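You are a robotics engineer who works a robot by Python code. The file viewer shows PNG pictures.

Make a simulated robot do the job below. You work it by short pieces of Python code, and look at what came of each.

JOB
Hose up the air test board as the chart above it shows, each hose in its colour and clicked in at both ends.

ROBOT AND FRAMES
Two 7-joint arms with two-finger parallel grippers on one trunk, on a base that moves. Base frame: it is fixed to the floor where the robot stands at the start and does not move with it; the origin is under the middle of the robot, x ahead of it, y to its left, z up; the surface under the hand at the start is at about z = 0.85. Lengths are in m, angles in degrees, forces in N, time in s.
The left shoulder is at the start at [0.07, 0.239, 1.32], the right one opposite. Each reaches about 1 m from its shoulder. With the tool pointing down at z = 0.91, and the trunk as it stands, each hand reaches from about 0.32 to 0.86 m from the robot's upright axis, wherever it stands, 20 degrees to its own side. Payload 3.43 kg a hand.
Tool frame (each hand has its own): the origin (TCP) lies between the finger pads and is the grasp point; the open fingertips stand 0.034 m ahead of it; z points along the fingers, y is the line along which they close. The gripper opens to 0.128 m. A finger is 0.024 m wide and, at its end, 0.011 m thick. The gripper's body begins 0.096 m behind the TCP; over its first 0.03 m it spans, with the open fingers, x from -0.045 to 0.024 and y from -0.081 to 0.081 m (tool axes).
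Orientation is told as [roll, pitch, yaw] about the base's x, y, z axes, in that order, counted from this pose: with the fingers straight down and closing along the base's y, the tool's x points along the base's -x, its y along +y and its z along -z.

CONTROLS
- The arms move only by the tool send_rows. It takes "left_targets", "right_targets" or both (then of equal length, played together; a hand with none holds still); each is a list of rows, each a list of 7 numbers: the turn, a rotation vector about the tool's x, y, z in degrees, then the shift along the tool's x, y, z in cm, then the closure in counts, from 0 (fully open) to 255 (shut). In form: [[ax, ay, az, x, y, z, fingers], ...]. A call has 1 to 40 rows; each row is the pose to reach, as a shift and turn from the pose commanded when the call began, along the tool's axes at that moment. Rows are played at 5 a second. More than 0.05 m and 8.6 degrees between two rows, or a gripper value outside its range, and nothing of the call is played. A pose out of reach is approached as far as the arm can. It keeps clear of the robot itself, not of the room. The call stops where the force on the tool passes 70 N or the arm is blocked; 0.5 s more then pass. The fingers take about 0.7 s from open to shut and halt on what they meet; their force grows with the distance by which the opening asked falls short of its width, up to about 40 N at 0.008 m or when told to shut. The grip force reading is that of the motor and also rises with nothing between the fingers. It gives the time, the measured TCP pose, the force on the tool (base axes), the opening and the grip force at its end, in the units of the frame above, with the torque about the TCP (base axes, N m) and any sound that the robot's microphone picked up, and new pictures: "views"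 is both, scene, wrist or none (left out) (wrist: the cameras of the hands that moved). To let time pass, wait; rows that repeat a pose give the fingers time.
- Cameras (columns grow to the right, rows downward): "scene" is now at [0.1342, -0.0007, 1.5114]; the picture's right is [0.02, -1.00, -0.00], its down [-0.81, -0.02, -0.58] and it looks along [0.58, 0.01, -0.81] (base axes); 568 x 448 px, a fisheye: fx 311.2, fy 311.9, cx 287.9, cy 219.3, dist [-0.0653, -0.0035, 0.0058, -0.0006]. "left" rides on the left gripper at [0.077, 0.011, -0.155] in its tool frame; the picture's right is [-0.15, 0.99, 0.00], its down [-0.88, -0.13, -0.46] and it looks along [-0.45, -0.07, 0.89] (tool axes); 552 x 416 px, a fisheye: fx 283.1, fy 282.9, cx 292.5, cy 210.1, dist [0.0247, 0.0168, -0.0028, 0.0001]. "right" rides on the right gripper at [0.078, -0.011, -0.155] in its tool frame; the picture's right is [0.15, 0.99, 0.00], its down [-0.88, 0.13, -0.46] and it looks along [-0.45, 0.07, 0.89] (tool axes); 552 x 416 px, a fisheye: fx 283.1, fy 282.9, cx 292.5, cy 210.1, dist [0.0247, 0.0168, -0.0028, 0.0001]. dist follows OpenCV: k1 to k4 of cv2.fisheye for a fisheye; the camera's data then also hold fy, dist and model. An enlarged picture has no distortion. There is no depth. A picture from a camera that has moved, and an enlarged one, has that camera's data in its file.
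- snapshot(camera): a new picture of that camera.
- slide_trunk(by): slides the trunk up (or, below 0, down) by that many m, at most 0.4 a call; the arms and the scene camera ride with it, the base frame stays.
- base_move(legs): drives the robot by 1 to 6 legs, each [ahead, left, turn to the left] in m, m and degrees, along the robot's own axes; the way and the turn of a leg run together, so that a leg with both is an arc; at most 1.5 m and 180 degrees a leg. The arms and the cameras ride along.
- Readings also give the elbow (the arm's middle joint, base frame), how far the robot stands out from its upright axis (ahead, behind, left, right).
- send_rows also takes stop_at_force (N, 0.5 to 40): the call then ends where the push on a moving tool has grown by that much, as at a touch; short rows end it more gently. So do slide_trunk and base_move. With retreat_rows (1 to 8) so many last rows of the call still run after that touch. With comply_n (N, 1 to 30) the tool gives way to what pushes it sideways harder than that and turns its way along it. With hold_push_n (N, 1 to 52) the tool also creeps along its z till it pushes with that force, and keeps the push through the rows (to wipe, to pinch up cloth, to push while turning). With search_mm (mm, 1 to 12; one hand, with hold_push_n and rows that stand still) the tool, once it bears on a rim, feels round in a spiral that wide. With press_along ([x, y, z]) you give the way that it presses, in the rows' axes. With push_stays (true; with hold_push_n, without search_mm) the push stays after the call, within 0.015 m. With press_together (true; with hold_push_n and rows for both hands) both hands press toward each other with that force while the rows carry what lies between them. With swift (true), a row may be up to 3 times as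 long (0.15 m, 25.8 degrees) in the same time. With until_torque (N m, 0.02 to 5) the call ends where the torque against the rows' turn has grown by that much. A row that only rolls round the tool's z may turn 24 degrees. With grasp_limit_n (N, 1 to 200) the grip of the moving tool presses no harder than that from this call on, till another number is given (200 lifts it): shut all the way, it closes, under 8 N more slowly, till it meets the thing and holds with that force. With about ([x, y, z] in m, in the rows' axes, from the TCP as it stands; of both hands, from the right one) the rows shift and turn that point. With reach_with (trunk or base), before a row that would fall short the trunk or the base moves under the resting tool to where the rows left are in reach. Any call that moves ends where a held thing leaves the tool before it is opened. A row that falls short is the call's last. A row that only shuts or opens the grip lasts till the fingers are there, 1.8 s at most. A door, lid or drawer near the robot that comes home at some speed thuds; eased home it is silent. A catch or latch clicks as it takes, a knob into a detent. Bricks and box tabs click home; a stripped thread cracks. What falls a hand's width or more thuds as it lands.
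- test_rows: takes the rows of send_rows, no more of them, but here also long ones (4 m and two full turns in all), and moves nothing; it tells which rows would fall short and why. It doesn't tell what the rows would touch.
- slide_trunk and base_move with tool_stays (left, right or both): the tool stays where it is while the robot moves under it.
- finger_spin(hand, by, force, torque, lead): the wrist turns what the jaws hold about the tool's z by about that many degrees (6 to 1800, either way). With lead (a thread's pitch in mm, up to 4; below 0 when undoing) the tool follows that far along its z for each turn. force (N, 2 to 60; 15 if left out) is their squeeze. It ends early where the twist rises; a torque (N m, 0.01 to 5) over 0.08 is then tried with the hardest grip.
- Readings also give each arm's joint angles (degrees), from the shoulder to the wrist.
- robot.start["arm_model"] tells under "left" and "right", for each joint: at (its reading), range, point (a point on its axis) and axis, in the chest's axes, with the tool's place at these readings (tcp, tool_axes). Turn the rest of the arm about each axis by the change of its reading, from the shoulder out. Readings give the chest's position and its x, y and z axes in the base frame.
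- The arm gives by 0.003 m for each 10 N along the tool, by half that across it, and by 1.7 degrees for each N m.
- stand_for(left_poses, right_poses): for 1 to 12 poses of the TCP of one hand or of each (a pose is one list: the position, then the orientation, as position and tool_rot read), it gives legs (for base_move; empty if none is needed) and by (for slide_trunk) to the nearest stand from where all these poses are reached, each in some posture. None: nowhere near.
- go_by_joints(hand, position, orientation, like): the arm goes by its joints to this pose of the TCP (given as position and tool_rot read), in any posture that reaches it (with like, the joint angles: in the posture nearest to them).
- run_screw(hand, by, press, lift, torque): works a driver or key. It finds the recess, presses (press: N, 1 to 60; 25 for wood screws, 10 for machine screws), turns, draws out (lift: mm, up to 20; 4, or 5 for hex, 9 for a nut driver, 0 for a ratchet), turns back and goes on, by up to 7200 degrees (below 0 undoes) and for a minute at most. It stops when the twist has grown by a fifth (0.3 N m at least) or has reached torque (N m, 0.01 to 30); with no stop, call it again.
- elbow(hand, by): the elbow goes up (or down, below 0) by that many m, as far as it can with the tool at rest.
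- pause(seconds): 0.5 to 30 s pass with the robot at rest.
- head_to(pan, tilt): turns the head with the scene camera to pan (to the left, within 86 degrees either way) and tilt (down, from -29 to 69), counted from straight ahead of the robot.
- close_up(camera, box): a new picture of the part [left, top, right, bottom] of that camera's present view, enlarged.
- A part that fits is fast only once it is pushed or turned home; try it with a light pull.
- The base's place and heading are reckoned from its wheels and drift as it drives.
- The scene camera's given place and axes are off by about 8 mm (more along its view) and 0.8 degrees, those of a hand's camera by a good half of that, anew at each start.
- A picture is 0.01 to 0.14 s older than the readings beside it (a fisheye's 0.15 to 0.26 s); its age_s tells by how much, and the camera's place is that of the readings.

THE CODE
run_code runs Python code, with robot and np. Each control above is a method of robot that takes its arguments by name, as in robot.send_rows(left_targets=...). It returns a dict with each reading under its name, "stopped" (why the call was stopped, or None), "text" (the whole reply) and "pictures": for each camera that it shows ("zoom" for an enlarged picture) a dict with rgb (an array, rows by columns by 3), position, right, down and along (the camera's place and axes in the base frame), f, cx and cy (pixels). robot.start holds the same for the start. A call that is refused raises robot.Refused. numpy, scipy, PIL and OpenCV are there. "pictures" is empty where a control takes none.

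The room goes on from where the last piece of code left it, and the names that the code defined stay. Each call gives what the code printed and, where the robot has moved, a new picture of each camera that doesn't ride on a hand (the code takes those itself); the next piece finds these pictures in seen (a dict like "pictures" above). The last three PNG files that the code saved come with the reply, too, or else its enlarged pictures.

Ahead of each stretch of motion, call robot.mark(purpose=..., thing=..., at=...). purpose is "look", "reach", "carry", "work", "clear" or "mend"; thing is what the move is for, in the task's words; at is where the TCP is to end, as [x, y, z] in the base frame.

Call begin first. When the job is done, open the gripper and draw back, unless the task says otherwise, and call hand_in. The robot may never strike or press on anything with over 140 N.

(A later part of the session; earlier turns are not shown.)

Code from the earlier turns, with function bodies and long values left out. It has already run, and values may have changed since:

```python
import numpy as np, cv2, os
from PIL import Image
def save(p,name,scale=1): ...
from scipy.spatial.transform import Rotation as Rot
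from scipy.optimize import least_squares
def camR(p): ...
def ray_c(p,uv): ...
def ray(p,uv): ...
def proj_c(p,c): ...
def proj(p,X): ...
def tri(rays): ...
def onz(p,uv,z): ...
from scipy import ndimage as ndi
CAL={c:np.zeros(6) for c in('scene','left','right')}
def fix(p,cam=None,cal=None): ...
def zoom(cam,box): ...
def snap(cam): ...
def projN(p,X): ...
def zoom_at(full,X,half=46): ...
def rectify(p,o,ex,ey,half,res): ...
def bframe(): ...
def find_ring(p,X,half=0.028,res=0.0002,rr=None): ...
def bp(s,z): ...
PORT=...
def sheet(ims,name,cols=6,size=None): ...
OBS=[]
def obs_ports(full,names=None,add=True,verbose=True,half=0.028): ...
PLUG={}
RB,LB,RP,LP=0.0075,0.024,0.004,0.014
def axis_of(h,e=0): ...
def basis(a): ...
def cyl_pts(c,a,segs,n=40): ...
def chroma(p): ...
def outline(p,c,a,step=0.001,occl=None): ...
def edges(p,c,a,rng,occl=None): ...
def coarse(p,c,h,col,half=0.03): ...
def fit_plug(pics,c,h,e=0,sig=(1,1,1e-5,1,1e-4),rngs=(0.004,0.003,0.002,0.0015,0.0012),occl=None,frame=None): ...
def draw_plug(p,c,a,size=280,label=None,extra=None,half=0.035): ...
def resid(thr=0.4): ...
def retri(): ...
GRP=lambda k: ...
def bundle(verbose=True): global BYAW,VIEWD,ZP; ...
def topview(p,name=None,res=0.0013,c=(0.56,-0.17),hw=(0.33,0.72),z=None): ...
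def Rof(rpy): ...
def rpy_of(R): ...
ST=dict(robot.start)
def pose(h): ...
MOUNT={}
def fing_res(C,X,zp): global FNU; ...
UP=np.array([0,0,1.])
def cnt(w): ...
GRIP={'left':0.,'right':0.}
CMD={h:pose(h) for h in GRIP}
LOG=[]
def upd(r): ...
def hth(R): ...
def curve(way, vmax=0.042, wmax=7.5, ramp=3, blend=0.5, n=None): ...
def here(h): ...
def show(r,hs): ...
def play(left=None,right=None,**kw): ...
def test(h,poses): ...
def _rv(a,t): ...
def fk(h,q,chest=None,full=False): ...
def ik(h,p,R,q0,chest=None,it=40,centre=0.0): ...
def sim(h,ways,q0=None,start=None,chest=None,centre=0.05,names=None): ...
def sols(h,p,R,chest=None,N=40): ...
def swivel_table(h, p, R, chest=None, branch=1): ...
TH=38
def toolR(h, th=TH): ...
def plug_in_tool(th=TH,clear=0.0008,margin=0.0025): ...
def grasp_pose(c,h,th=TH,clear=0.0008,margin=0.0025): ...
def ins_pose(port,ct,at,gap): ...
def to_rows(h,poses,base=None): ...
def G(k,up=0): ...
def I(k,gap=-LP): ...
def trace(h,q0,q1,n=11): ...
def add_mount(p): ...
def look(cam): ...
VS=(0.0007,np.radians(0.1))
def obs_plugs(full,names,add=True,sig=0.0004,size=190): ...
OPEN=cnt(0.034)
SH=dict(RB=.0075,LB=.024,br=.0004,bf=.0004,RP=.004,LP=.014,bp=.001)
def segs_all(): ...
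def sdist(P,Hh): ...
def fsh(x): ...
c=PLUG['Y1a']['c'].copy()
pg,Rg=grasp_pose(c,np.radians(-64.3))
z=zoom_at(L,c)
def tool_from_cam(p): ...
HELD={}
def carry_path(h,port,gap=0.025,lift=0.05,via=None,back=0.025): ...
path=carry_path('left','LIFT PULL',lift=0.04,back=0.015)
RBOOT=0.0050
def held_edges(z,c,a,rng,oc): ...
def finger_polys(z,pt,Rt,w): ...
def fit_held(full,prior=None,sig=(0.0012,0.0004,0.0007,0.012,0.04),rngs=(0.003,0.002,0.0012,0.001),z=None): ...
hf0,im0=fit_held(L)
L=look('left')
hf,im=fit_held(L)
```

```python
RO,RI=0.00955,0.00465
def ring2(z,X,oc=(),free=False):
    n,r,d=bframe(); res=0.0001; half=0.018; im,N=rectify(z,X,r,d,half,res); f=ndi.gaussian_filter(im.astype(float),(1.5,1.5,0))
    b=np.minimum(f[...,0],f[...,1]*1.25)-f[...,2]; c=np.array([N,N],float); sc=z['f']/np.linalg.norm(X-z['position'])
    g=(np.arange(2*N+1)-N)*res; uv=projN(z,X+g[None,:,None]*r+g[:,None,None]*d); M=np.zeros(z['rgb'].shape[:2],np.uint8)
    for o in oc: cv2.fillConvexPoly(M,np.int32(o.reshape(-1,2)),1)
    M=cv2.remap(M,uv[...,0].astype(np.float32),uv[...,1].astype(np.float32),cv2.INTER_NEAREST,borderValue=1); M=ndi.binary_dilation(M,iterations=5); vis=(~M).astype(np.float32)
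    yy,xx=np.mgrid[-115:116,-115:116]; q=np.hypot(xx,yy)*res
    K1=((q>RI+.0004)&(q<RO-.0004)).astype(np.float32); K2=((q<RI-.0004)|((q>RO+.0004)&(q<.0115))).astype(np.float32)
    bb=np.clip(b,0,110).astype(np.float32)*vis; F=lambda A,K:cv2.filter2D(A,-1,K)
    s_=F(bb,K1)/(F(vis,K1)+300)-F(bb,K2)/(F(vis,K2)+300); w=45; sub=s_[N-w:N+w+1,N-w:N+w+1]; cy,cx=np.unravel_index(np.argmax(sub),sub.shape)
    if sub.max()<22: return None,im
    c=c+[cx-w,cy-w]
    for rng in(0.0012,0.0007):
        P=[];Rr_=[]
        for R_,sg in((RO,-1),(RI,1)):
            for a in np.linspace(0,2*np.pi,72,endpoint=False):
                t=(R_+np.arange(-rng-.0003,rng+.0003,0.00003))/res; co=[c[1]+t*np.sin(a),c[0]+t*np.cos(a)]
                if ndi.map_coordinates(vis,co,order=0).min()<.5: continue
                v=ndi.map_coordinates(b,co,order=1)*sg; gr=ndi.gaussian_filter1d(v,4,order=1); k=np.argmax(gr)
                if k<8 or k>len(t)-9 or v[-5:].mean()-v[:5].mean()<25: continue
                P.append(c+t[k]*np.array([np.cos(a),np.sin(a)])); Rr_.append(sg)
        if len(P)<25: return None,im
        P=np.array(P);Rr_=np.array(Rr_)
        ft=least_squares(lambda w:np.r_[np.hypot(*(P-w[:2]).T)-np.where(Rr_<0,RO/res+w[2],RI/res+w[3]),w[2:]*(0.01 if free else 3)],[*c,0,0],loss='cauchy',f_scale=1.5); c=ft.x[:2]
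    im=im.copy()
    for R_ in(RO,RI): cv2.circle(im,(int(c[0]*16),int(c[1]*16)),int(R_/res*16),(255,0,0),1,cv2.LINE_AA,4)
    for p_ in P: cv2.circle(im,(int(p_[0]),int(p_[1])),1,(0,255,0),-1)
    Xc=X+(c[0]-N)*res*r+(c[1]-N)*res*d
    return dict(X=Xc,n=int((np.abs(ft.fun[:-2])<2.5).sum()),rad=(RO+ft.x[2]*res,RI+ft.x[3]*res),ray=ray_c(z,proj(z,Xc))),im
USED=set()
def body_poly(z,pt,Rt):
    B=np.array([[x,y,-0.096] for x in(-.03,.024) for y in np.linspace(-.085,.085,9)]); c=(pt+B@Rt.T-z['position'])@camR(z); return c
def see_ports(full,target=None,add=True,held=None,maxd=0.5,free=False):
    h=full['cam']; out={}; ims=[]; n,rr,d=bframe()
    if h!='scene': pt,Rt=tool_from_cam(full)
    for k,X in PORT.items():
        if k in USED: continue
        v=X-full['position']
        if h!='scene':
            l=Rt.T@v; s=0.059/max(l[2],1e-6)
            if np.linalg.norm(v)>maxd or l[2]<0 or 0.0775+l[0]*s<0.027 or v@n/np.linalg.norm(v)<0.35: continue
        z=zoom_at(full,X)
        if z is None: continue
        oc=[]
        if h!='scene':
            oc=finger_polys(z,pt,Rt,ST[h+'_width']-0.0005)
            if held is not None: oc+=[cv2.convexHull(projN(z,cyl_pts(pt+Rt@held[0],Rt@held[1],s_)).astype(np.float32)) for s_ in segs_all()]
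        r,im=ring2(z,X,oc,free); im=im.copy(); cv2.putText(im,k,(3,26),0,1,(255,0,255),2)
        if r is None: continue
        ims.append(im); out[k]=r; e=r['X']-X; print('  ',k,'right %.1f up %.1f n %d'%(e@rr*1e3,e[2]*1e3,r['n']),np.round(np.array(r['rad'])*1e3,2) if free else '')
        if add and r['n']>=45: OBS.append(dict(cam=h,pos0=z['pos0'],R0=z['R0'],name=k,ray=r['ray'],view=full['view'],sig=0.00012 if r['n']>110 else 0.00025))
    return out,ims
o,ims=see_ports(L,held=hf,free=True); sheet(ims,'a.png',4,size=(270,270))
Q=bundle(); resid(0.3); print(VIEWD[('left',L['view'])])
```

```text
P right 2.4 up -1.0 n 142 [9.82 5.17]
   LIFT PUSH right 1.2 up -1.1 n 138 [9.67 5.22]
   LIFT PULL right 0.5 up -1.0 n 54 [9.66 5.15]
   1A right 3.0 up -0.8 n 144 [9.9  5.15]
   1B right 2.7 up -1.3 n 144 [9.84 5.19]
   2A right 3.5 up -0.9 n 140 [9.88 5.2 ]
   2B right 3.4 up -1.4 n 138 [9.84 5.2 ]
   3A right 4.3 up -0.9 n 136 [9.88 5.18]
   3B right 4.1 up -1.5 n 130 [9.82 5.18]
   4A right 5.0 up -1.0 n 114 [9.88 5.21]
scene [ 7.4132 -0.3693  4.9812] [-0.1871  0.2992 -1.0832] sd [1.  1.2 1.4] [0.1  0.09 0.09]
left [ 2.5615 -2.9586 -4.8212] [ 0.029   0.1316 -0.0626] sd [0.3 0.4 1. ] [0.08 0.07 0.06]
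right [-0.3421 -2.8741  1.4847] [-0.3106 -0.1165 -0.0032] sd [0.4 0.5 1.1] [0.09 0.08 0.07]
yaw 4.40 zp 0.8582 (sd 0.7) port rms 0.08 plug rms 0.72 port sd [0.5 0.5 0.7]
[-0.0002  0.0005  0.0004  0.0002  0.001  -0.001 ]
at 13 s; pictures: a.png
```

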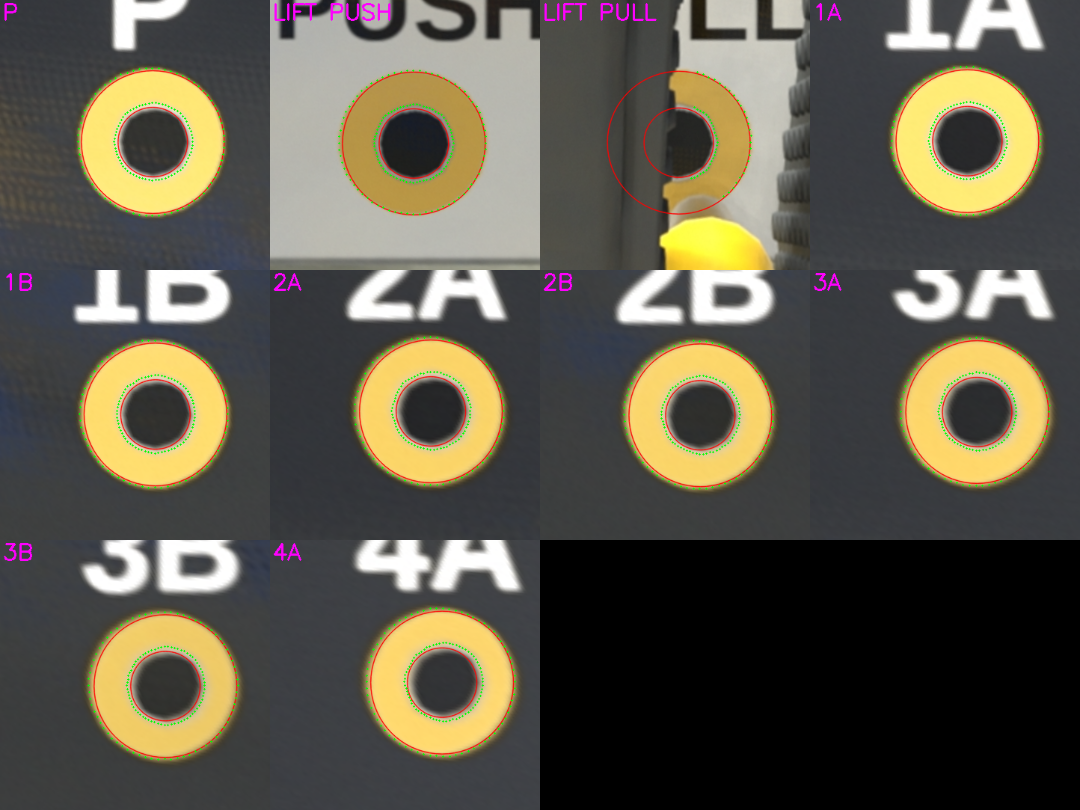

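```python
RO,RI=0.00965,0.00515
def register(full,rings,target=None):
    cam=full['cam']; ks=[k for k in rings if rings[k]['n']>=40]
    def cp(x):
        d=CAL[cam]+x; return full['pos0']+full['R0']@d[:3],full['R0']@Rot.from_rotvec(d[3:]).as_matrix()
    def f(x):
        o,R=cp(x); e=[np.cross(PORT[k]-o,R@rings[k]['ray'])/(0.00012 if rings[k]['n']>110 or k==target else 0.00025) for k in ks]
        e=np.concatenate(e) if e else np.zeros(0); return np.r_[np.sign(e)*2*np.sqrt(np.log1p(e*e/4)),x/np.array([VS[0]]*3+[VS[1]]*3)]
    s=least_squares(f,np.zeros(6),x_scale=1e-3); o,R=cp(s.x)
    print('  view shift',np.round(s.x[:3]*1e3,1),np.round(np.degrees(s.x[3:]),2),'res',{k:round(float(np.linalg.norm(np.cross(PORT[k]-o,R@rings[k]['ray']))*1e3),2) for k in ks})
    d=CAL[cam]; R0_=R@Rot.from_rotvec(d[3:]).as_matrix().T; p0_=o-R0_@d[:3]
    if cam=='scene': return p0_,R0_
    t,M=MOUNT[cam]; Rt=R0_@M.T; return p0_-Rt@t,Rt
def tip_err(h,port,T=None):
    p,R=T or CMD[h]; ct,at=HELD[h]; n,r,d=bframe(); e=p+R@(ct+at*(LB/2+LP))-PORT[port]; a=R@at
    return 'tip in %.1f right %.1f up %.1f; axis right %.1f up %.1f'%(e@n*1e3,e@r*1e3,e[2]*1e3,np.degrees(a@r),np.degrees(a[2]))
fix(L); HELD['left'],im=fit_held(L,prior=plug_in_tool())
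o,ims=see_ports(L,held=HELD['left'],add=False,maxd=0.35); T=register(L,o,'LIFT PULL')
print((T[0]-CMD['left'][0])*1e3,np.degrees(Rot.from_matrix(T[1]@CMD['left'][1].T).as_rotvec())); CMD['left']=T; print(tip_err('left','LIFT PULL'))
robot.mark(purpose='work',thing='yellow hose plug into LIFT PULL',at=ins_pose(PORT['LIFT PULL'],*HELD['left'],-LP)[0].tolist())
gaps=[18,11,6,3,0.5,-2,-4.5,-7,-9,-11,-13,-14.5,-16,-17.5,-19]
r=play(left=[(*ins_pose(PORT['LIFT PULL'],*HELD['left'],g*1e-3),255) for g in gaps],stop_at_force=22); print(r['text']); print(tip_err('left','LIFT PULL'))
L2=look('left'); hf,im=fit_held(L2); Image.fromarray(im).save('a.png')
Rr=look('right'); save(zoom_at(Rr,PORT['LIFT PULL'],30),'b.png',1.5)
```

```text
held: along/left/up [-0. -0.  0.] tip [-0.  -0.1  0.5] dh -0.3 de 1.1 edges [(26, 26), (31, 25), (33, 32)]
   P right 0.8 up -0.5 n 141 
   LIFT PUSH right 0.3 up -0.6 n 140 
   LIFT PULL right -0.0 up -0.5 n 56 
  view shift [-0.1  0.4  0.5] [-0.02  0.04 -0.02] res {'P': 0.03, 'LIFT PUSH': 0.02, 'LIFT PULL': 0.02}
[ 0.4677 -1.1195  0.7628] [-0.1304  0.164  -0.1289]
tip in -24.5 right 1.0 up 1.8; axis right 0.4 up 1.0
left t 16.3 stop None p [0.6647 0.2011 0.9604] read-cmd [-5.6  0.2  0.2] [ 0.07  0.08 -0.01] F [-11.3, -0.9, 3.8] w 0.0131 gf 39.8 q [48.3, 37.0, -60.6, 112.4, 26.4, -87.5, 65.0] elb [0.35, 0.4753, 1.0909]
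   left joints allow a turn about the tool's z of : [290.0, -170.0]
   heard : snap
time_s: 16.3
left_position: [0.6647, 0.2011, 0.9604]
left_tool_rot: [0.1, -36.8, 4.6]
left_contact_force: [-11.3, -0.9, 3.8]
left_moment: [0.01, 0.13, 0.0]
left_width: 0.0131
left_grip_force: 39.8
left_joint angles: [48.3, 37.0, -60.6, 112.4, 26.4, -87.5, 65.0]
left_elbow: [0.35, 0.4753, 1.0909]
right_position: [0.4476, -0.4009, 1.2836]
right_tool_rot: [0.1, 0.0, 0.0]
right_contact_force: [0.0, -0.4, 0.4]
right_moment: [0.0, 0.01, 0.0]
right_width: 0.1281
right_grip_force: 0.0
right_joint angles: [-12.0, 129.0, 19.0, 118.1, -54.2, 75.8, -145.6]
right_elbow: [0.1581, -0.5666, 1.5837]
left joints allow a turn about the tool's z of: [290.0, -170.0]
trunk travel left (down, up): [-0.8, 0.14]
robot x, y, heading: [0.0017, 0.0012, -0.2]
stands out: [0.695, 0.299, 0.555, 0.655]
chest position: [0.001, -0.001, 1.3194]
chest axes: [[1.0, 0.0001, -0.0012], [-0.0001, 1.0, 0.0008], [0.0012, -0.0008, 1.0]]
head pan, tilt: [1.1, 54.3]
heard: snap
tip in 19.0 right 0.0 up 0.0; axis right 0.0 up -0.0
held: along/left/up [-0.2 -0.1  0. ] tip [-0.2 -0.3  0.2] dh -0.4 de 0.4 edges [(26, 20), (29, 10), (33, 31)]
at 16 s; pictures: scene, a.png, b.png
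```

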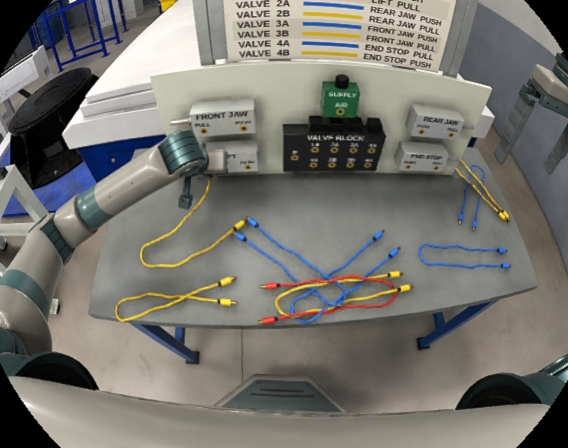

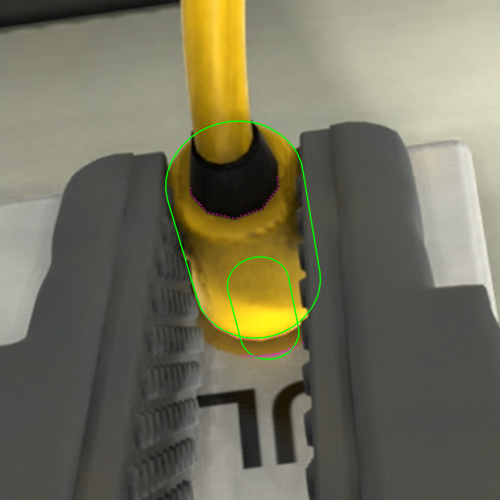

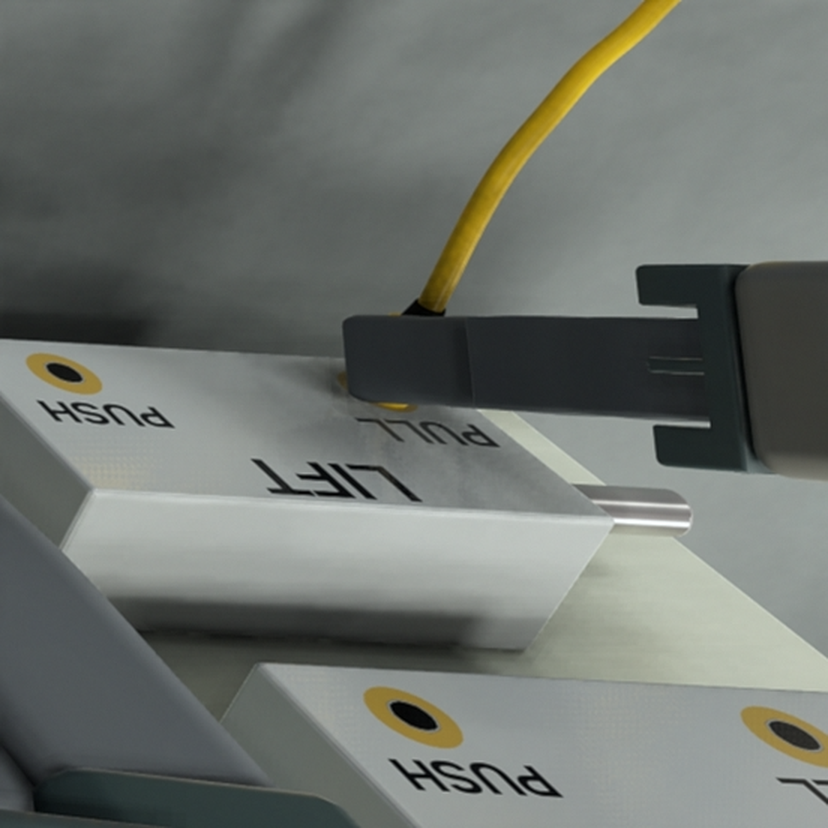

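```python
def pull_check(h,port,depth=0.011):
    n=bframe()[0]; pe,Re=ins_pose(PORT[port],*HELD[h],-depth); p0=CMD[h][0]
    robot.mark(purpose='work',thing='light pull on the plug in '+port,at=pe.tolist())
    r=play(**{h:[(p0+(pe-p0)*s,Re,255) for s in(.5,1,1,1)]})
    F=np.array(r.get(h+'_mean force',r[h+'_contact_force'])); print('pull %.1f N, now %.1f;'%(F@n,np.array(r[h+'_contact_force'])@n),tip_err(h,port,pose(h))); return np.array(r[h+'_contact_force'])@n
pull_check('left','LIFT PULL')
S=look('scene'); topview(S,'a.png'); save(zoom('scene',[205,190,285,270]),'b.png',1.5)
```

```text
left t 17.2 stop None p [0.6639 0.2007 0.9608] read-cmd [1.6 0.4 0.6] [ 0.05 -0.62  0.03] F [4.3, 0.4, 0.5] w 0.0131 gf 40.1 q [47.7, 37.3, -60.6, 113.5, 25.2, -87.6, 65.6] elb [0.3437, 0.4762, 1.0878]
   left_mean force : [2.41, -0.64, 1.77]
   right_mean force : [-0.13, 0.2, 0.09]
   left joints allow a turn about the tool's z of : [290.0, -170.0]
pull 2.4 N, now 4.3; tip in 12.9 right -0.3 up 1.1; axis right -0.0 up 0.6
at 17 s; pictures: scene, a.png, b.png
```

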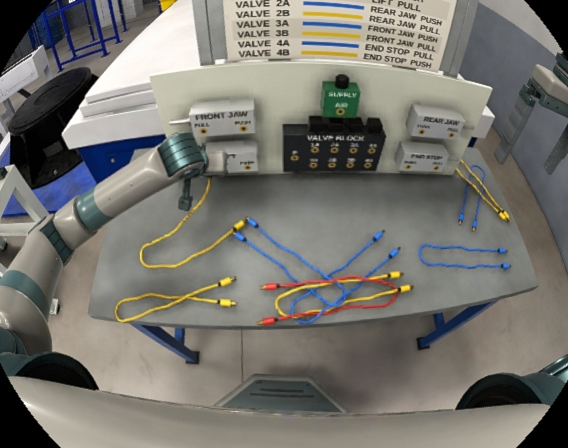

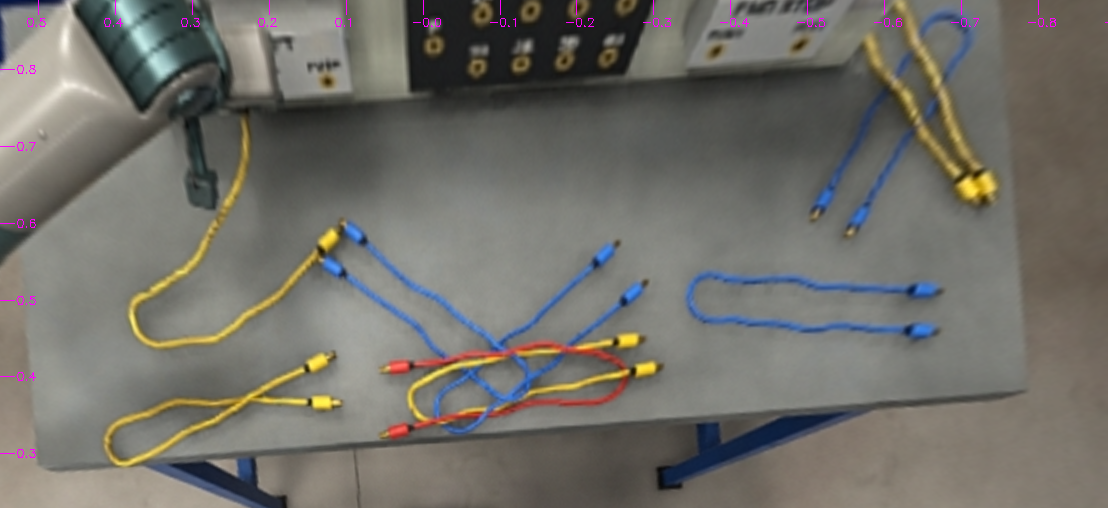

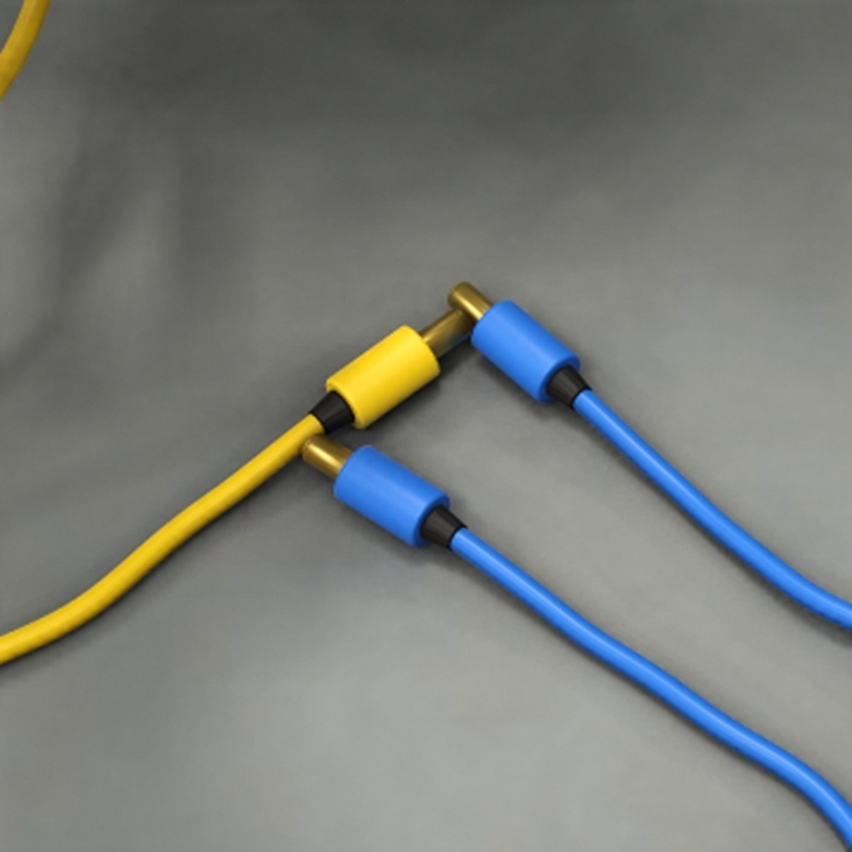

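```python
USED.add('LIFT PULL'); ZG=0.8581
def repose(p,T):
    t,M=MOUNT[p['cam']]; p['pos0']=T[0]+T[1]@t; p['R0']=T[1]@M; return fix(p)
def locate(full,c,h,col,half=0.02,use_coarse=True,free_e=False,label=None):
    c=np.array([c[0],c[1],ZG if len(c)<3 else c[2]]); z=zoom_at(full,c)
    if use_coarse:
        c2=coarse(z,c,h,col,half); c=c if c2 is None else c2
    best=None
    for dh in(0,-.2,.2):
        r=fit_plug([z],c,h+dh,sig=(1,1,1e-5,1,0.1 if free_e else 1e-4))
        if r and (best is None or r['good']>best['good']): best=r
    r=best; print(full['cam'],label or '',r['c'],'h %.1f e %.1f'%(np.degrees(r['h']),np.degrees(r['e'])),r['n'],r['good'])
    r['col']=col; r['z']=z; return r,draw_plug(z,r['c'],r['a'],380,label,half=0.045)
def hover_pose(pl,th=TH,up=0.035,back=0.012):
    pg,Rg=grasp_pose(pl['c'],pl['h'],th); return pg+UP*up-axis_of(pl['h'])*back,Rg
def slerp(R0,R1,s):
    r0=Rot.from_matrix(R0); return (r0*Rot.from_rotvec((r0.inv()*Rot.from_matrix(R1)).as_rotvec()*s)).as_matrix()
def let_go(h,port,dist=0.045,w=0.032):
    # open, then slide off the plug along the fingers
    p,R=CMD[h]; n=bframe()[0]; g=cnt(w); pe=p-R[:,2]*dist-n*0.005
    return [(p,R,g),(p,R,g)],(pe,R,g)
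def clear_and_reach(h,port,pl,thing,th=TH,w=0.034,via=None,go=True,up=0.035):
    first,w1=let_go(h,port); ph,Rh=hover_pose(pl,th,up); g=cnt(w)
    way=[first[-1],w1]+(via or [])+[(ph+UP*0.03,slerp(w1[1],Rh,0.92),g),(ph,Rh,g)]
    path=curve(way,vmax=0.042,wmax=7.5,ramp=2.5,blend=0.6); t=test(h,first+path); print(len(path),t)
    if not go or 'every row' not in t: return first+path
    robot.mark(purpose='clear',thing='plug in '+port,at=w1[0].tolist()); play(**{h:first[:1]}); USED.add(port)
    robot.mark(purpose='reach',thing=thing,at=grasp_pose(pl['c'],pl['h'],th)[0].tolist()); return play(**{h:path})
pl,im=locate(S,(0.58,0.122),np.radians(-48),'y',label='Y1b'); b1b,im2=locate(S,(0.543,0.115),np.radians(56),'b',label='B1b'); sheet([im,im2],'a.png',2)
a=pl['a'];u=basis(a)[0]; d=b1b['c']-pl['c']; print('B1b along/left',d@a*1e3,d@u*1e3)
r=clear_and_reach('left','LIFT PULL',pl,'yellow hose, second plug',w=0.028)
L=look('left'); save(L,'l.png',1.5)
```

```text
scene Y1b [0.5728 0.1207 0.8581] h -45.6 e -0.0 87 75
scene B1b [0.5382 0.1137 0.8581] h 57.2 e 0.0 86 83
B1b along/left -19.236920671567734 -29.56576574422486
11 every row is in reach
left t 18.6 stop None p [0.6644 0.2008 0.9598] read-cmd [ 2.1  0.5 -0.4] [ 0.13 -0.62 -0.01] F [0.2, -0.2, 0.1] w 0.0322 gf 0.0 q [47.8, 37.3, -60.6, 113.3, 25.3, -87.4, 65.3] elb [0.3437, 0.4762, 1.0878]
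   left_mean force : [0.18, -0.44, -0.03]
   right_mean force : [0.12, 0.01, -0.18]
   left joints allow a turn about the tool's z of : [290.0, -170.0]
left t 21.3 stop None p [0.5504 0.1453 0.9185] read-cmd [ 0.6  1.1 -2.1] [0.07 0.07 0.09] F [-0.7, 0.1, -1.1] w 0.0281 gf 0.1 q [44.4, 49.9, -69.0, 122.7, 42.5, -56.8, 25.8] elb [0.2907, 0.5493, 1.1133]
   left joints allow a turn about the tool's z of : [270.0, -210.0]
at 21 s; pictures: scene, a.png, l.png
```

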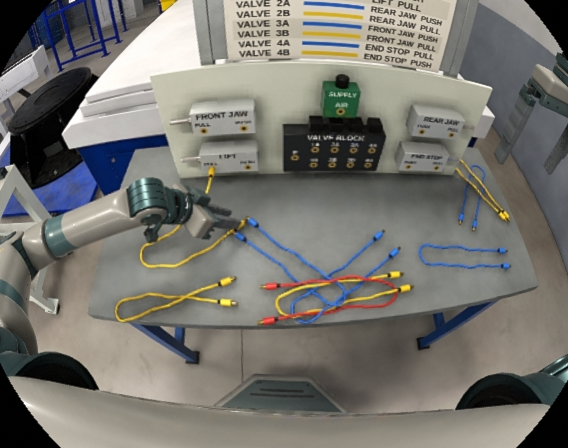

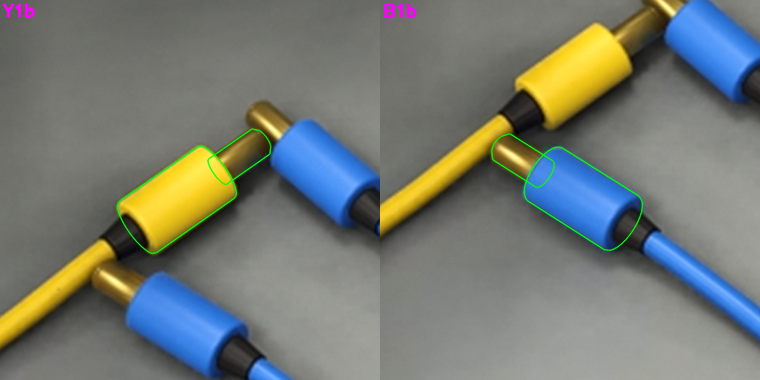

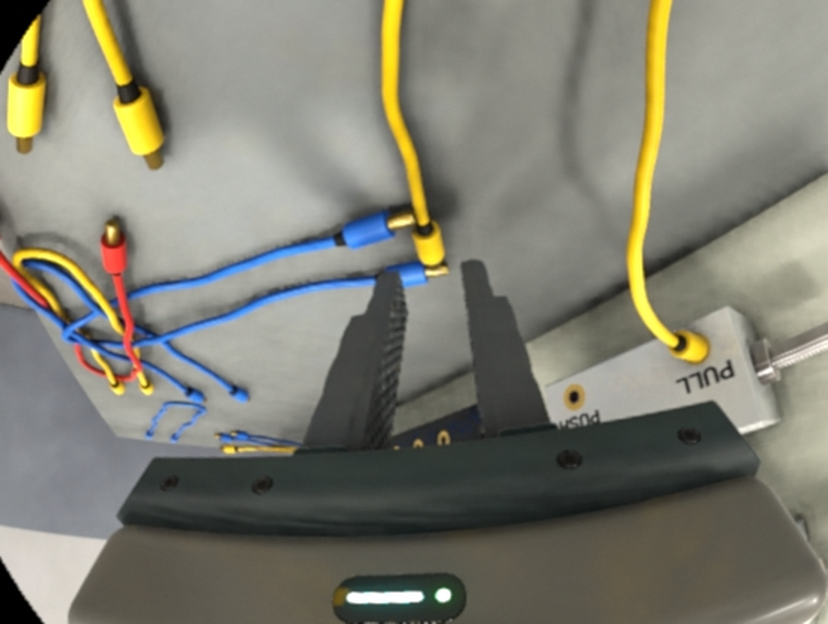

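```python
def estimate(h,full,wc=0.3,ports=True):
    Tc=tool_from_cam(full); Tr=pose(h); T0=CMD[h]; w=np.array([wc,(1-wc)/2,(1-wc)/2])
    p=w[0]*T0[0]+w[1]*Tc[0]+w[2]*Tr[0]; R=Rot.from_matrix([T0[1],Tc[1],Tr[1]]).mean(w).as_matrix()
    print('  cam-cmd',np.round((Tc[0]-T0[0])*1e3,1),'read-cmd',np.round((Tr[0]-T0[0])*1e3,1)); repose(full,(p,R)); CMD[h]=(p,R)
    if ports:
        o,_=see_ports(full,add=False,maxd=0.33)
        if any(v['n']>100 for v in o.values()): CMD[h]=register(full,{k:v for k,v in o.items() if v['n']>100}); repose(full,CMD[h])
def refine(h,full,pl,S=None):
    r,im=locate(full,pl['c'],pl['h'],pl['col'],use_coarse=False); a=pl['a']; u=basis(a)[0]; d=r['c']-pl['c']
    print('  hand vs scene: along %.1f left %.1f dh %.1f'%(d@a*1e3,d@u*1e3,np.degrees(r['h']-pl['h'])))
    out=dict(r); out['c']=r['c']-a*(d@a)*0.4 if abs(d@a)<0.003 else r['c']; out['h']=(r['h']+pl['h'])/2 if abs(r['h']-pl['h'])<0.06 else r['h']; out['a']=axis_of(out['h']); return out,im
def grasp(h,pl,th=TH,side=0.0,front=0.0,clear=0.0008,margin=0.0025):
    pg,Rg=grasp_pose(pl['c'],pl['h'],th,clear,margin); a=axis_of(pl['h']); pg=pg+basis(a)[0]*side; g=GRIP[h]
    way=[here(h),(pg+UP*0.014+a*front,Rg,g)]+([(pg+UP*0.003+a*front,Rg,g)] if front else [])+[(pg,Rg,g)]
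    path=curve(way,vmax=0.016 if not front else 0.011,ramp=1.5,blend=0.4)+[(pg,Rg,g),(pg,Rg,255)]
    r=play(**{h:path}); HELD[h]=plug_in_tool(th,clear,margin); full=look(h); hf,im=fit_held(full); return r,hf,im
estimate('left',L); p2,im=refine('left',L,pl)
r,hf,im2=grasp('left',p2,side=0.0025,front=0.005)
sheet([im,im2],'a.png',2,size=(500,500))
```

```text
cam-cmd [ 1.1  0.9 -1.7] read-cmd [ 0.6  1.1 -2.1]
   LIFT PUSH right -0.5 up -1.3 n 132 
  view shift [ 0.2  0.5 -0.2] [-0.05  0.03  0.01] res {'LIFT PUSH': 0.02}
left  [0.5712 0.1232 0.8581] h -44.8 e 0.0 61 54
  hand vs scene: along -2.9 left 0.6 dh 0.8
left t 23.9 stop None p [0.5575 0.1397 0.8873] read-cmd [-1.6  0.7  1.7] [-0.17 -0.39 -0.06] F [-0.7, -1.6, 3.7] w 0.0136 gf 40.5 q [41.9, 47.8, -69.6, 118.4, 39.7, -53.5, 24.7] elb [0.2862, 0.5346, 1.0954]
   left_mean force : [0.9, -1.14, 4.49]
   right_mean force : [0.11, -0.15, -0.03]
   left joints allow a turn about the tool's z of : [270.0, -210.0]
held: along/left/up [-0.7  0.5 -0.7] tip [-0.7  0.9 -0.4] dh 1.0 de 0.6 edges [(25, 17), (25, 17), (33, 27)]
at 24 s; pictures: scene, a.png
```

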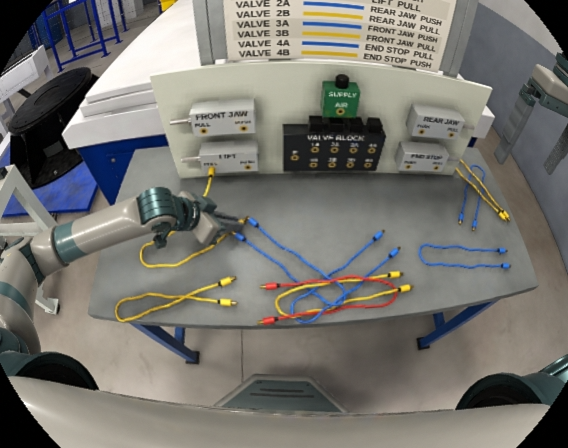

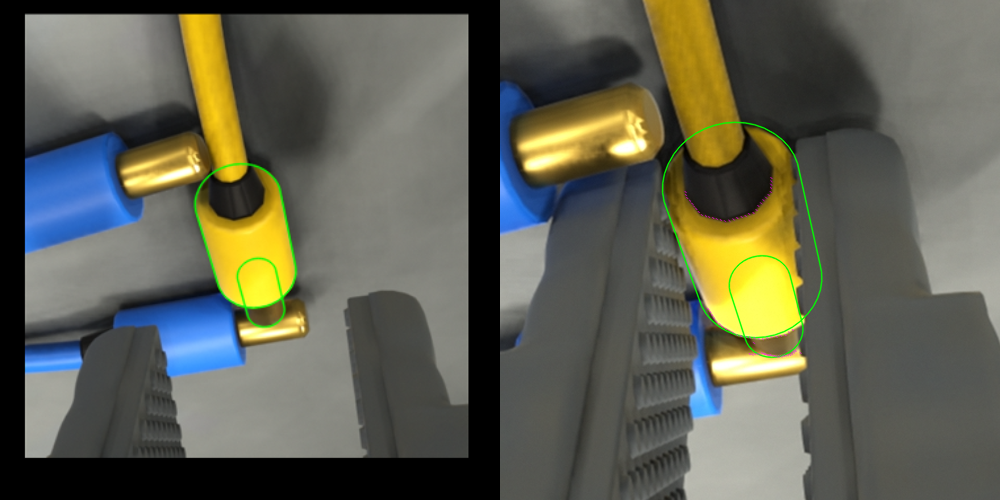

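```python
def carry(h,port,thing,**kw):
    path=carry_path(h,port,**kw); t=test(h,path); print(len(path),t)
    if 'every row' not in t: return None
    robot.mark(purpose='carry',thing=thing+' to '+port,at=ins_pose(PORT[port],*HELD[h],-LP)[0].tolist())
    return play(**{h:path})
def aim(h,port,add=True):
    full=look(h); HELD[h],im=fit_held(full); 
    o,ims=see_ports(full,held=HELD[h],add=add,maxd=0.36); T=register(full,o,port)
    print('  true-cmd',np.round((T[0]-CMD[h][0])*1e3,1),np.round(np.degrees(Rot.from_matrix(T[1]@CMD[h][1].T).as_rotvec()),2)); CMD[h]=T; print(' ',tip_err(h,port))
    big=cv2.resize(full['rgb'],(663,500)); tg=[i for k,i in zip(o,ims) if k==port]
    Image.fromarray(np.hstack([im,big])).save('a.png'); return full,o
r=carry('left','1B','yellow hose',lift=0.05)
L,o=aim('left','1B')
```

```text
11 every row is in reach
left t 25.9 stop stopped in row 9 (left hand): the held thing left the tool; the commanded pose is now the measured one p [0.6021 0.006  0.952 ] read-cmd [0. 0. 0.] [0. 0. 0.] F [-1.1, 0.2, 0.3] w 0.0001 gf 29.8 q [46.0, 19.8, -66.6, 115.4, 18.8, -92.2, 59.5] elb [0.3737, 0.3577, 1.0422]
   left joints allow a turn about the tool's z of : [310.0, -130.0]
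   stopped in row 9 (left hand) : the held thing left the tool; the commanded pose is now the measured one
few edges
held: along/left/up [0. 0. 0.] tip [ 0.  0. -0.] dh 0.0 de 0.0 edges None
   LIFT PUSH right 0.8 up 0.0 n 144 
   2B right 0.6 up 0.1 n 144 
  view shift [-2.3  0.7  1.8] [ 0.01 -0.24  0.17] res {'LIFT PUSH': 0.15, '2B': 0.07}
  true-cmd [-0.6  2.5 -1.7] [-0.16 -0.04 -0.93]
  tip in -71.4 right -66.7 up -7.4; axis right 18.8 up 0.1
at 26 s; pictures: scene, a.png
```

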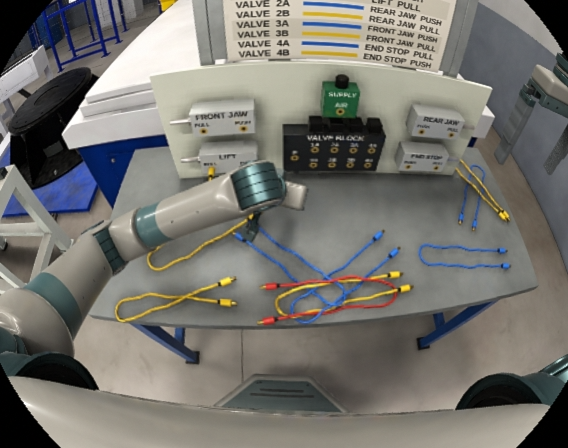

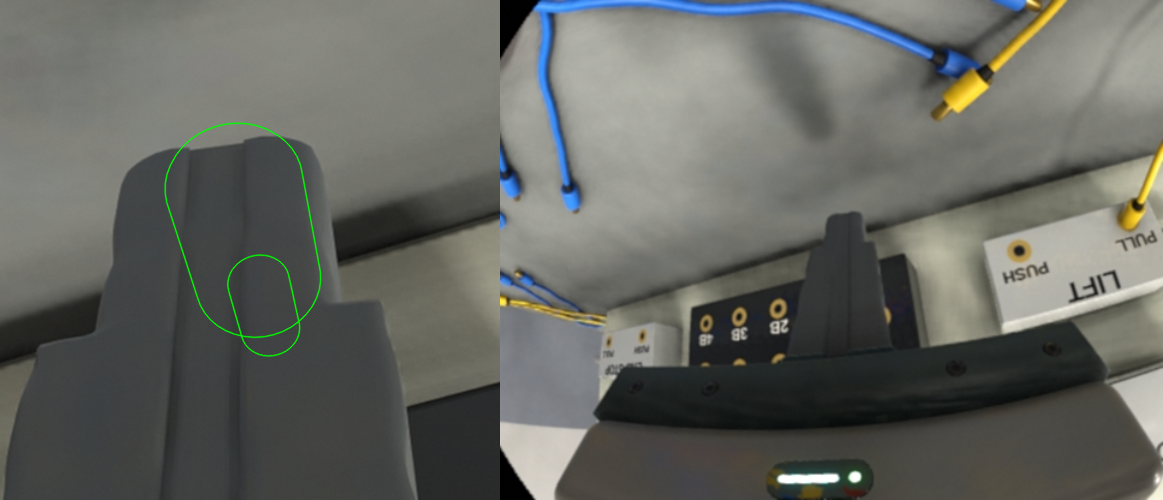

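```python
OBS=[o for o in OBS if o['view']!=L['view']]
print(LOG[-1][-300:])
L=look('left'); Rr=look('right'); S=look('scene')
u=(np.array([965,95])-[500,0])/1.2; c=onz(L,u,0.862); print(c, onz(L,(np.array([938,115])-[500,0])/1.2,0.858))
zl=zoom_at(L,c,60); zr=zoom_at(Rr,c,30); zs=zoom_at(S,c,40)
save(zl,'a.png',1.5);save(zr,'b.png',1.2);save(zs,'c.png',1.2)
```

```text
-0.2]
stands out: [0.633, 0.299, 0.429, 0.656]
chest position: [0.0045, -0.0015, 1.3199]
chest axes: [[1.0, 0.0, -0.0033], [0.0001, 1.0, 0.0012], [0.0033, -0.0012, 1.0]]
head pan, tilt: [1.1, 54.3]
stopped in row 9 (left hand): the held thing left the tool; the commanded pose is now the measured one
[0.6013 0.0949 0.862 ] [0.6164 0.0755 0.858 ]
at 26 s; pictures: a.png, b.png, c.png
```

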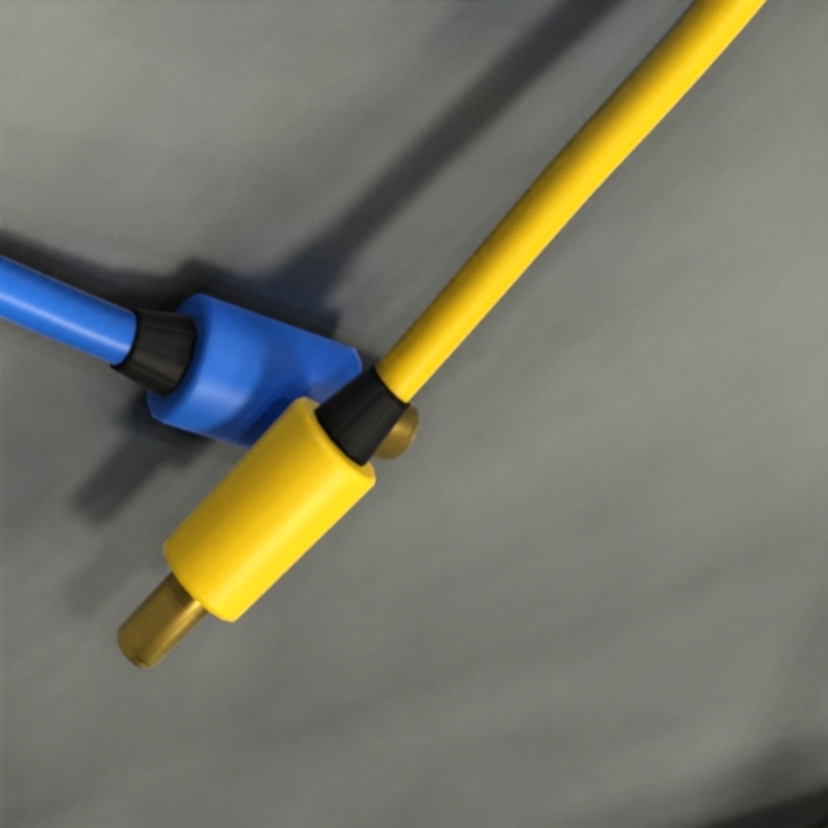

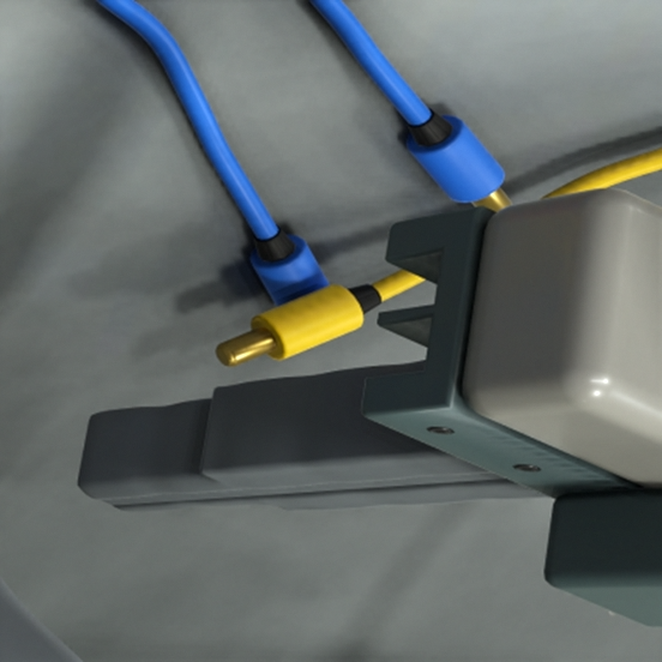

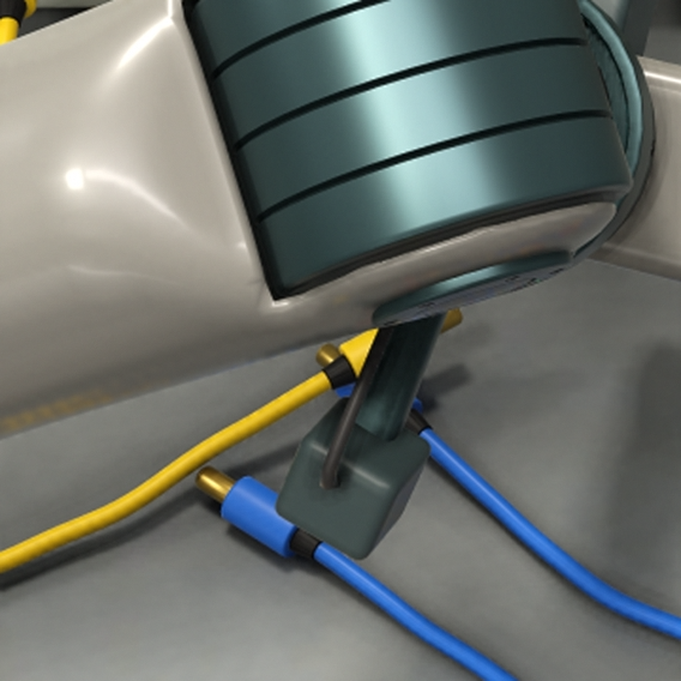

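```python
c1,e=tri([ray(zl,np.array([268,510])/1.5),ray(zr,np.array([308,322])/1.2)]); t1,e2=tri([ray(zl,np.array([140,648])/1.5),ray(zr,np.array([226,354])/1.2)]); print(c1,e,t1,e2)
d=t1-c1; ry=fit_plug([zl,zr],c1,np.arctan2(d[1],d[0]),np.arcsin(d[2]/np.linalg.norm(d)),sig=(1,1,1,1,1))
print(ry['c'],np.degrees([ry['h'],ry['e']]),ry['n'],ry['good'])
r1=fit_plug([zl],ry['c'],ry['h'],ry['e'],sig=(.003,.003,.003,1,.1)); print(r1['c'],np.degrees([r1['h'],r1['e']]),r1['n'],r1['good'])
cb=onz(zl,np.array([255,372])/1.5,ZG); rb=fit_plug([zl],cb,np.radians(50)); print(rb['c'],np.degrees(rb['h']),rb['n'],rb['good'])
a=axis_of(ry['h']);u=basis(a)[0];d=rb['c']-ry['c']; print('blue along/left/up',d@a*1e3,d@u*1e3,d[2]*1e3)
sheet([draw_plug(zl,ry['c'],ry['a'],380),draw_plug(zr,ry['c'],ry['a'],380),draw_plug(zl,rb['c'],rb['a'],380)],'a.png',3)
```

```text
[0.5911 0.083  0.874 ] [1.6, 1.6] [0.6048 0.0624 0.8759] [1.0, 1.0]
[0.5919 0.0826 0.8757] [-57.0727   4.3382] 152 136
[0.5904 0.082  0.873 ] [-56.7108   4.7445] 125 125
[0.5822 0.0841 0.8581] 48.76473306903374 78 75
blue along/left/up -6.553593640805355 -7.363054381292361 -17.614128307045227
at 26 s; pictures: a.png
```

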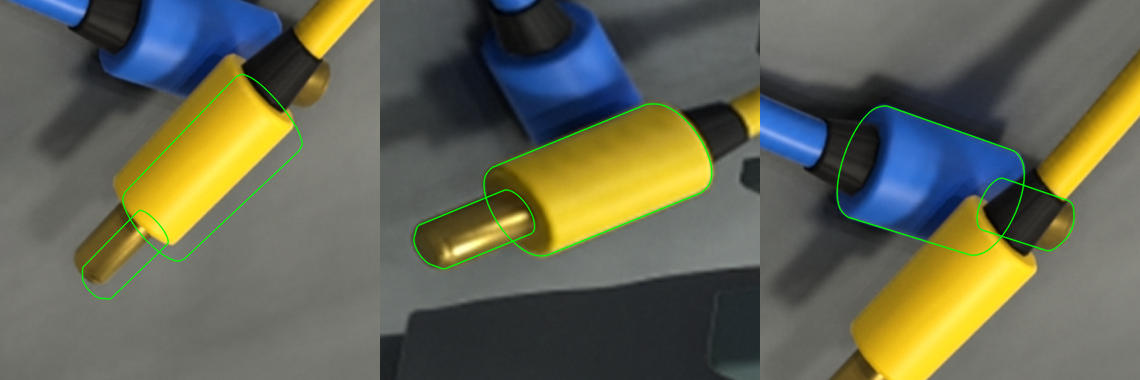

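```python
TH=25; CLR=0.0003; MRG=0.002
def plug_in_tool(th=None,clear=None,margin=None):
    th=TH if th is None else th; clear=CLR if clear is None else clear; margin=MRG if margin is None else margin
    t=np.radians(th); a=np.array([-np.cos(t),0,np.sin(t)]); u=np.array([-np.sin(t),0,-np.cos(t)])
    low=np.array([.012,0,.034]); fore=np.array([-.012,0,.034])
    return a*(fore@a+margin-LB/2)+u*(low@u-clear+RB),a
def gpose(pl,th=None,clear=None,margin=None):
    th=TH if th is None else th; R=toolR(pl['h'],th+np.degrees(pl.get('e',0))); ct,_=plug_in_tool(th,clear,margin); return np.asarray(pl['c'])-R@ct,R
def hover_pose(pl,th=None,up=0.035,back=0.008):
    pg,Rg=gpose(pl,th); return pg+UP*up-axis_of(pl['h'])*back,Rg
def grasp(h,pl,th=None,side=0.0,front=0.0,clear=None,margin=None):
    pg,Rg=gpose(pl,th,clear,margin); a=axis_of(pl['h']); pg=pg+basis(a)[0]*side; g=GRIP[h]
    way=[here(h),(pg+UP*0.014+a*front,Rg,g)]+([(pg+UP*0.003+a*front,Rg,g)] if front else [])+[(pg,Rg,g)]
    path=curve(way,vmax=0.016 if not front else 0.011,ramp=1.5,blend=0.4)+[(pg,Rg,g),(pg,Rg,255)]
    r=play(**{h:path}); HELD[h]=plug_in_tool(th,clear,margin); full=look(h); hf,im=fit_held(full); return r,hf,im
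pl=dict(r1); pl['col']='y'; CMD['left']=pose('left')
ph,Rh=hover_pose(pl); g=cnt(0.032)
path=curve([here('left'),(ph+UP*0.022,slerp(CMD['left'][1],Rh,.9),g),(ph,Rh,g)],ramp=2); print(len(path),test('left',path))
robot.mark(purpose='mend',thing='slipped yellow plug',at=gpose(pl)[0].tolist())
r=play(left=path); L=look('left'); estimate('left',L)
z=zoom_at(L,pl['c']); r2=fit_plug([z],pl['c'],pl['h'],pl['e'],sig=(1,1,1e-4,1,.01)); print(r2['c'],np.degrees([r2['h'],r2['e']]),r2['n'],r2['good'])
r3=fit_plug([z,zl],pl['c'],pl['h'],pl['e'],sig=(1,1,1,1,1)); print(r3['c'],np.degrees([r3['h'],r3['e']]),r3['n'],r3['good'])
sheet([draw_plug(z,r2['c'],r2['a'],500),draw_plug(z,r3['c'],r3['a'],500)],'a.png',2)
```

```text
8 every row is in reach
left t 28.8 stop None p [0.577  0.1072 0.9354] read-cmd [0.6 3.8 0.1] [-0.18 -0.01 -0.74] F [-0.6, 0.5, -0.4] w 0.0323 gf 0.0 q [52.1, 41.8, -68.5, 114.6, 58.0, -66.5, 9.3] elb [0.3448, 0.5033, 1.1179]
   left joints allow a turn about the tool's z of : [240.0, -210.0]
  cam-cmd [-1.   1.8 -1.2] read-cmd [0.6 3.8 0.1]
   LIFT PUSH right 1.5 up -0.1 n 129 
  view shift [-0.  -0.7  0.1] [ 0.05 -0.   -0.03] res {'LIFT PUSH': 0.02}
[0.5901 0.0814 0.873 ] [-56.9704   4.7991] 80 79
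[0.5898 0.082  0.8735] [-56.9393   4.9643] 205 204
at 29 s; pictures: scene, a.png
```

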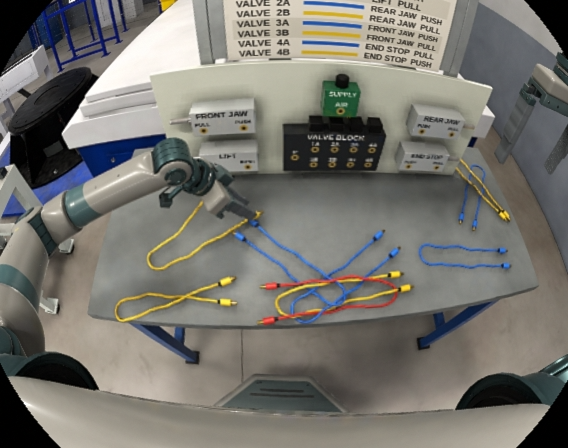

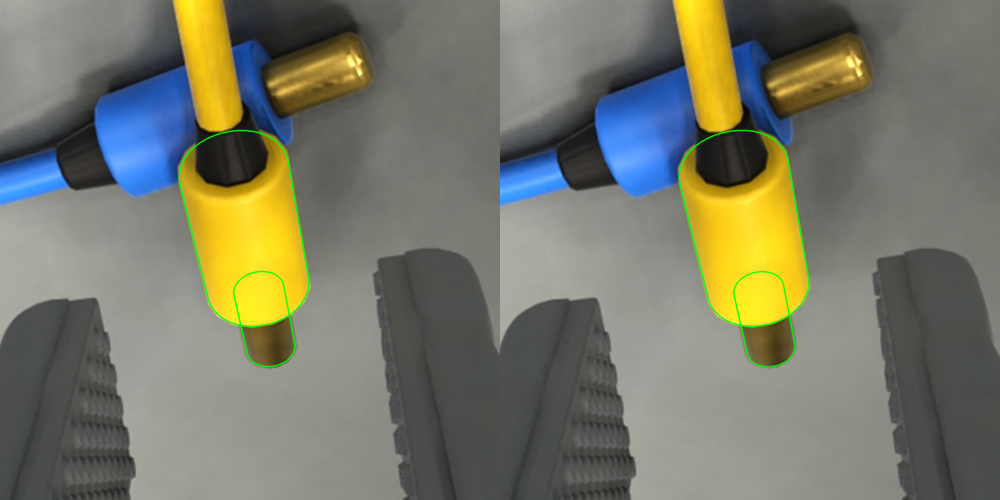

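```python
r2['col']='y'
r,hf,im=grasp('left',r2,clear=-0.0002); Image.fromarray(im).save('a.png')
```

```text
left t 30.8 stop None p [0.5815 0.0976 0.8991] read-cmd [ 0.9  1.5 -0.7] [-0.13  0.02 -0.38] F [-0.7, 0.1, 0.4] w 0.0136 gf 39.8 q [49.7, 39.6, -69.6, 110.6, 55.4, -63.8, 7.9] elb [0.3451, 0.4853, 1.1008]
   left_mean force : [0.13, 0.14, -0.07]
   right_mean force : [0.38, 0.02, -0.21]
   left joints allow a turn about the tool's z of : [250.0, -220.0]
held: along/left/up [-0.2 -0.3  0.2] tip [-0.2 -0.3  1. ] dh 0.1 de 1.7 edges [(26, 26), (31, 28), (33, 31)]
at 31 s; pictures: scene, a.png
```

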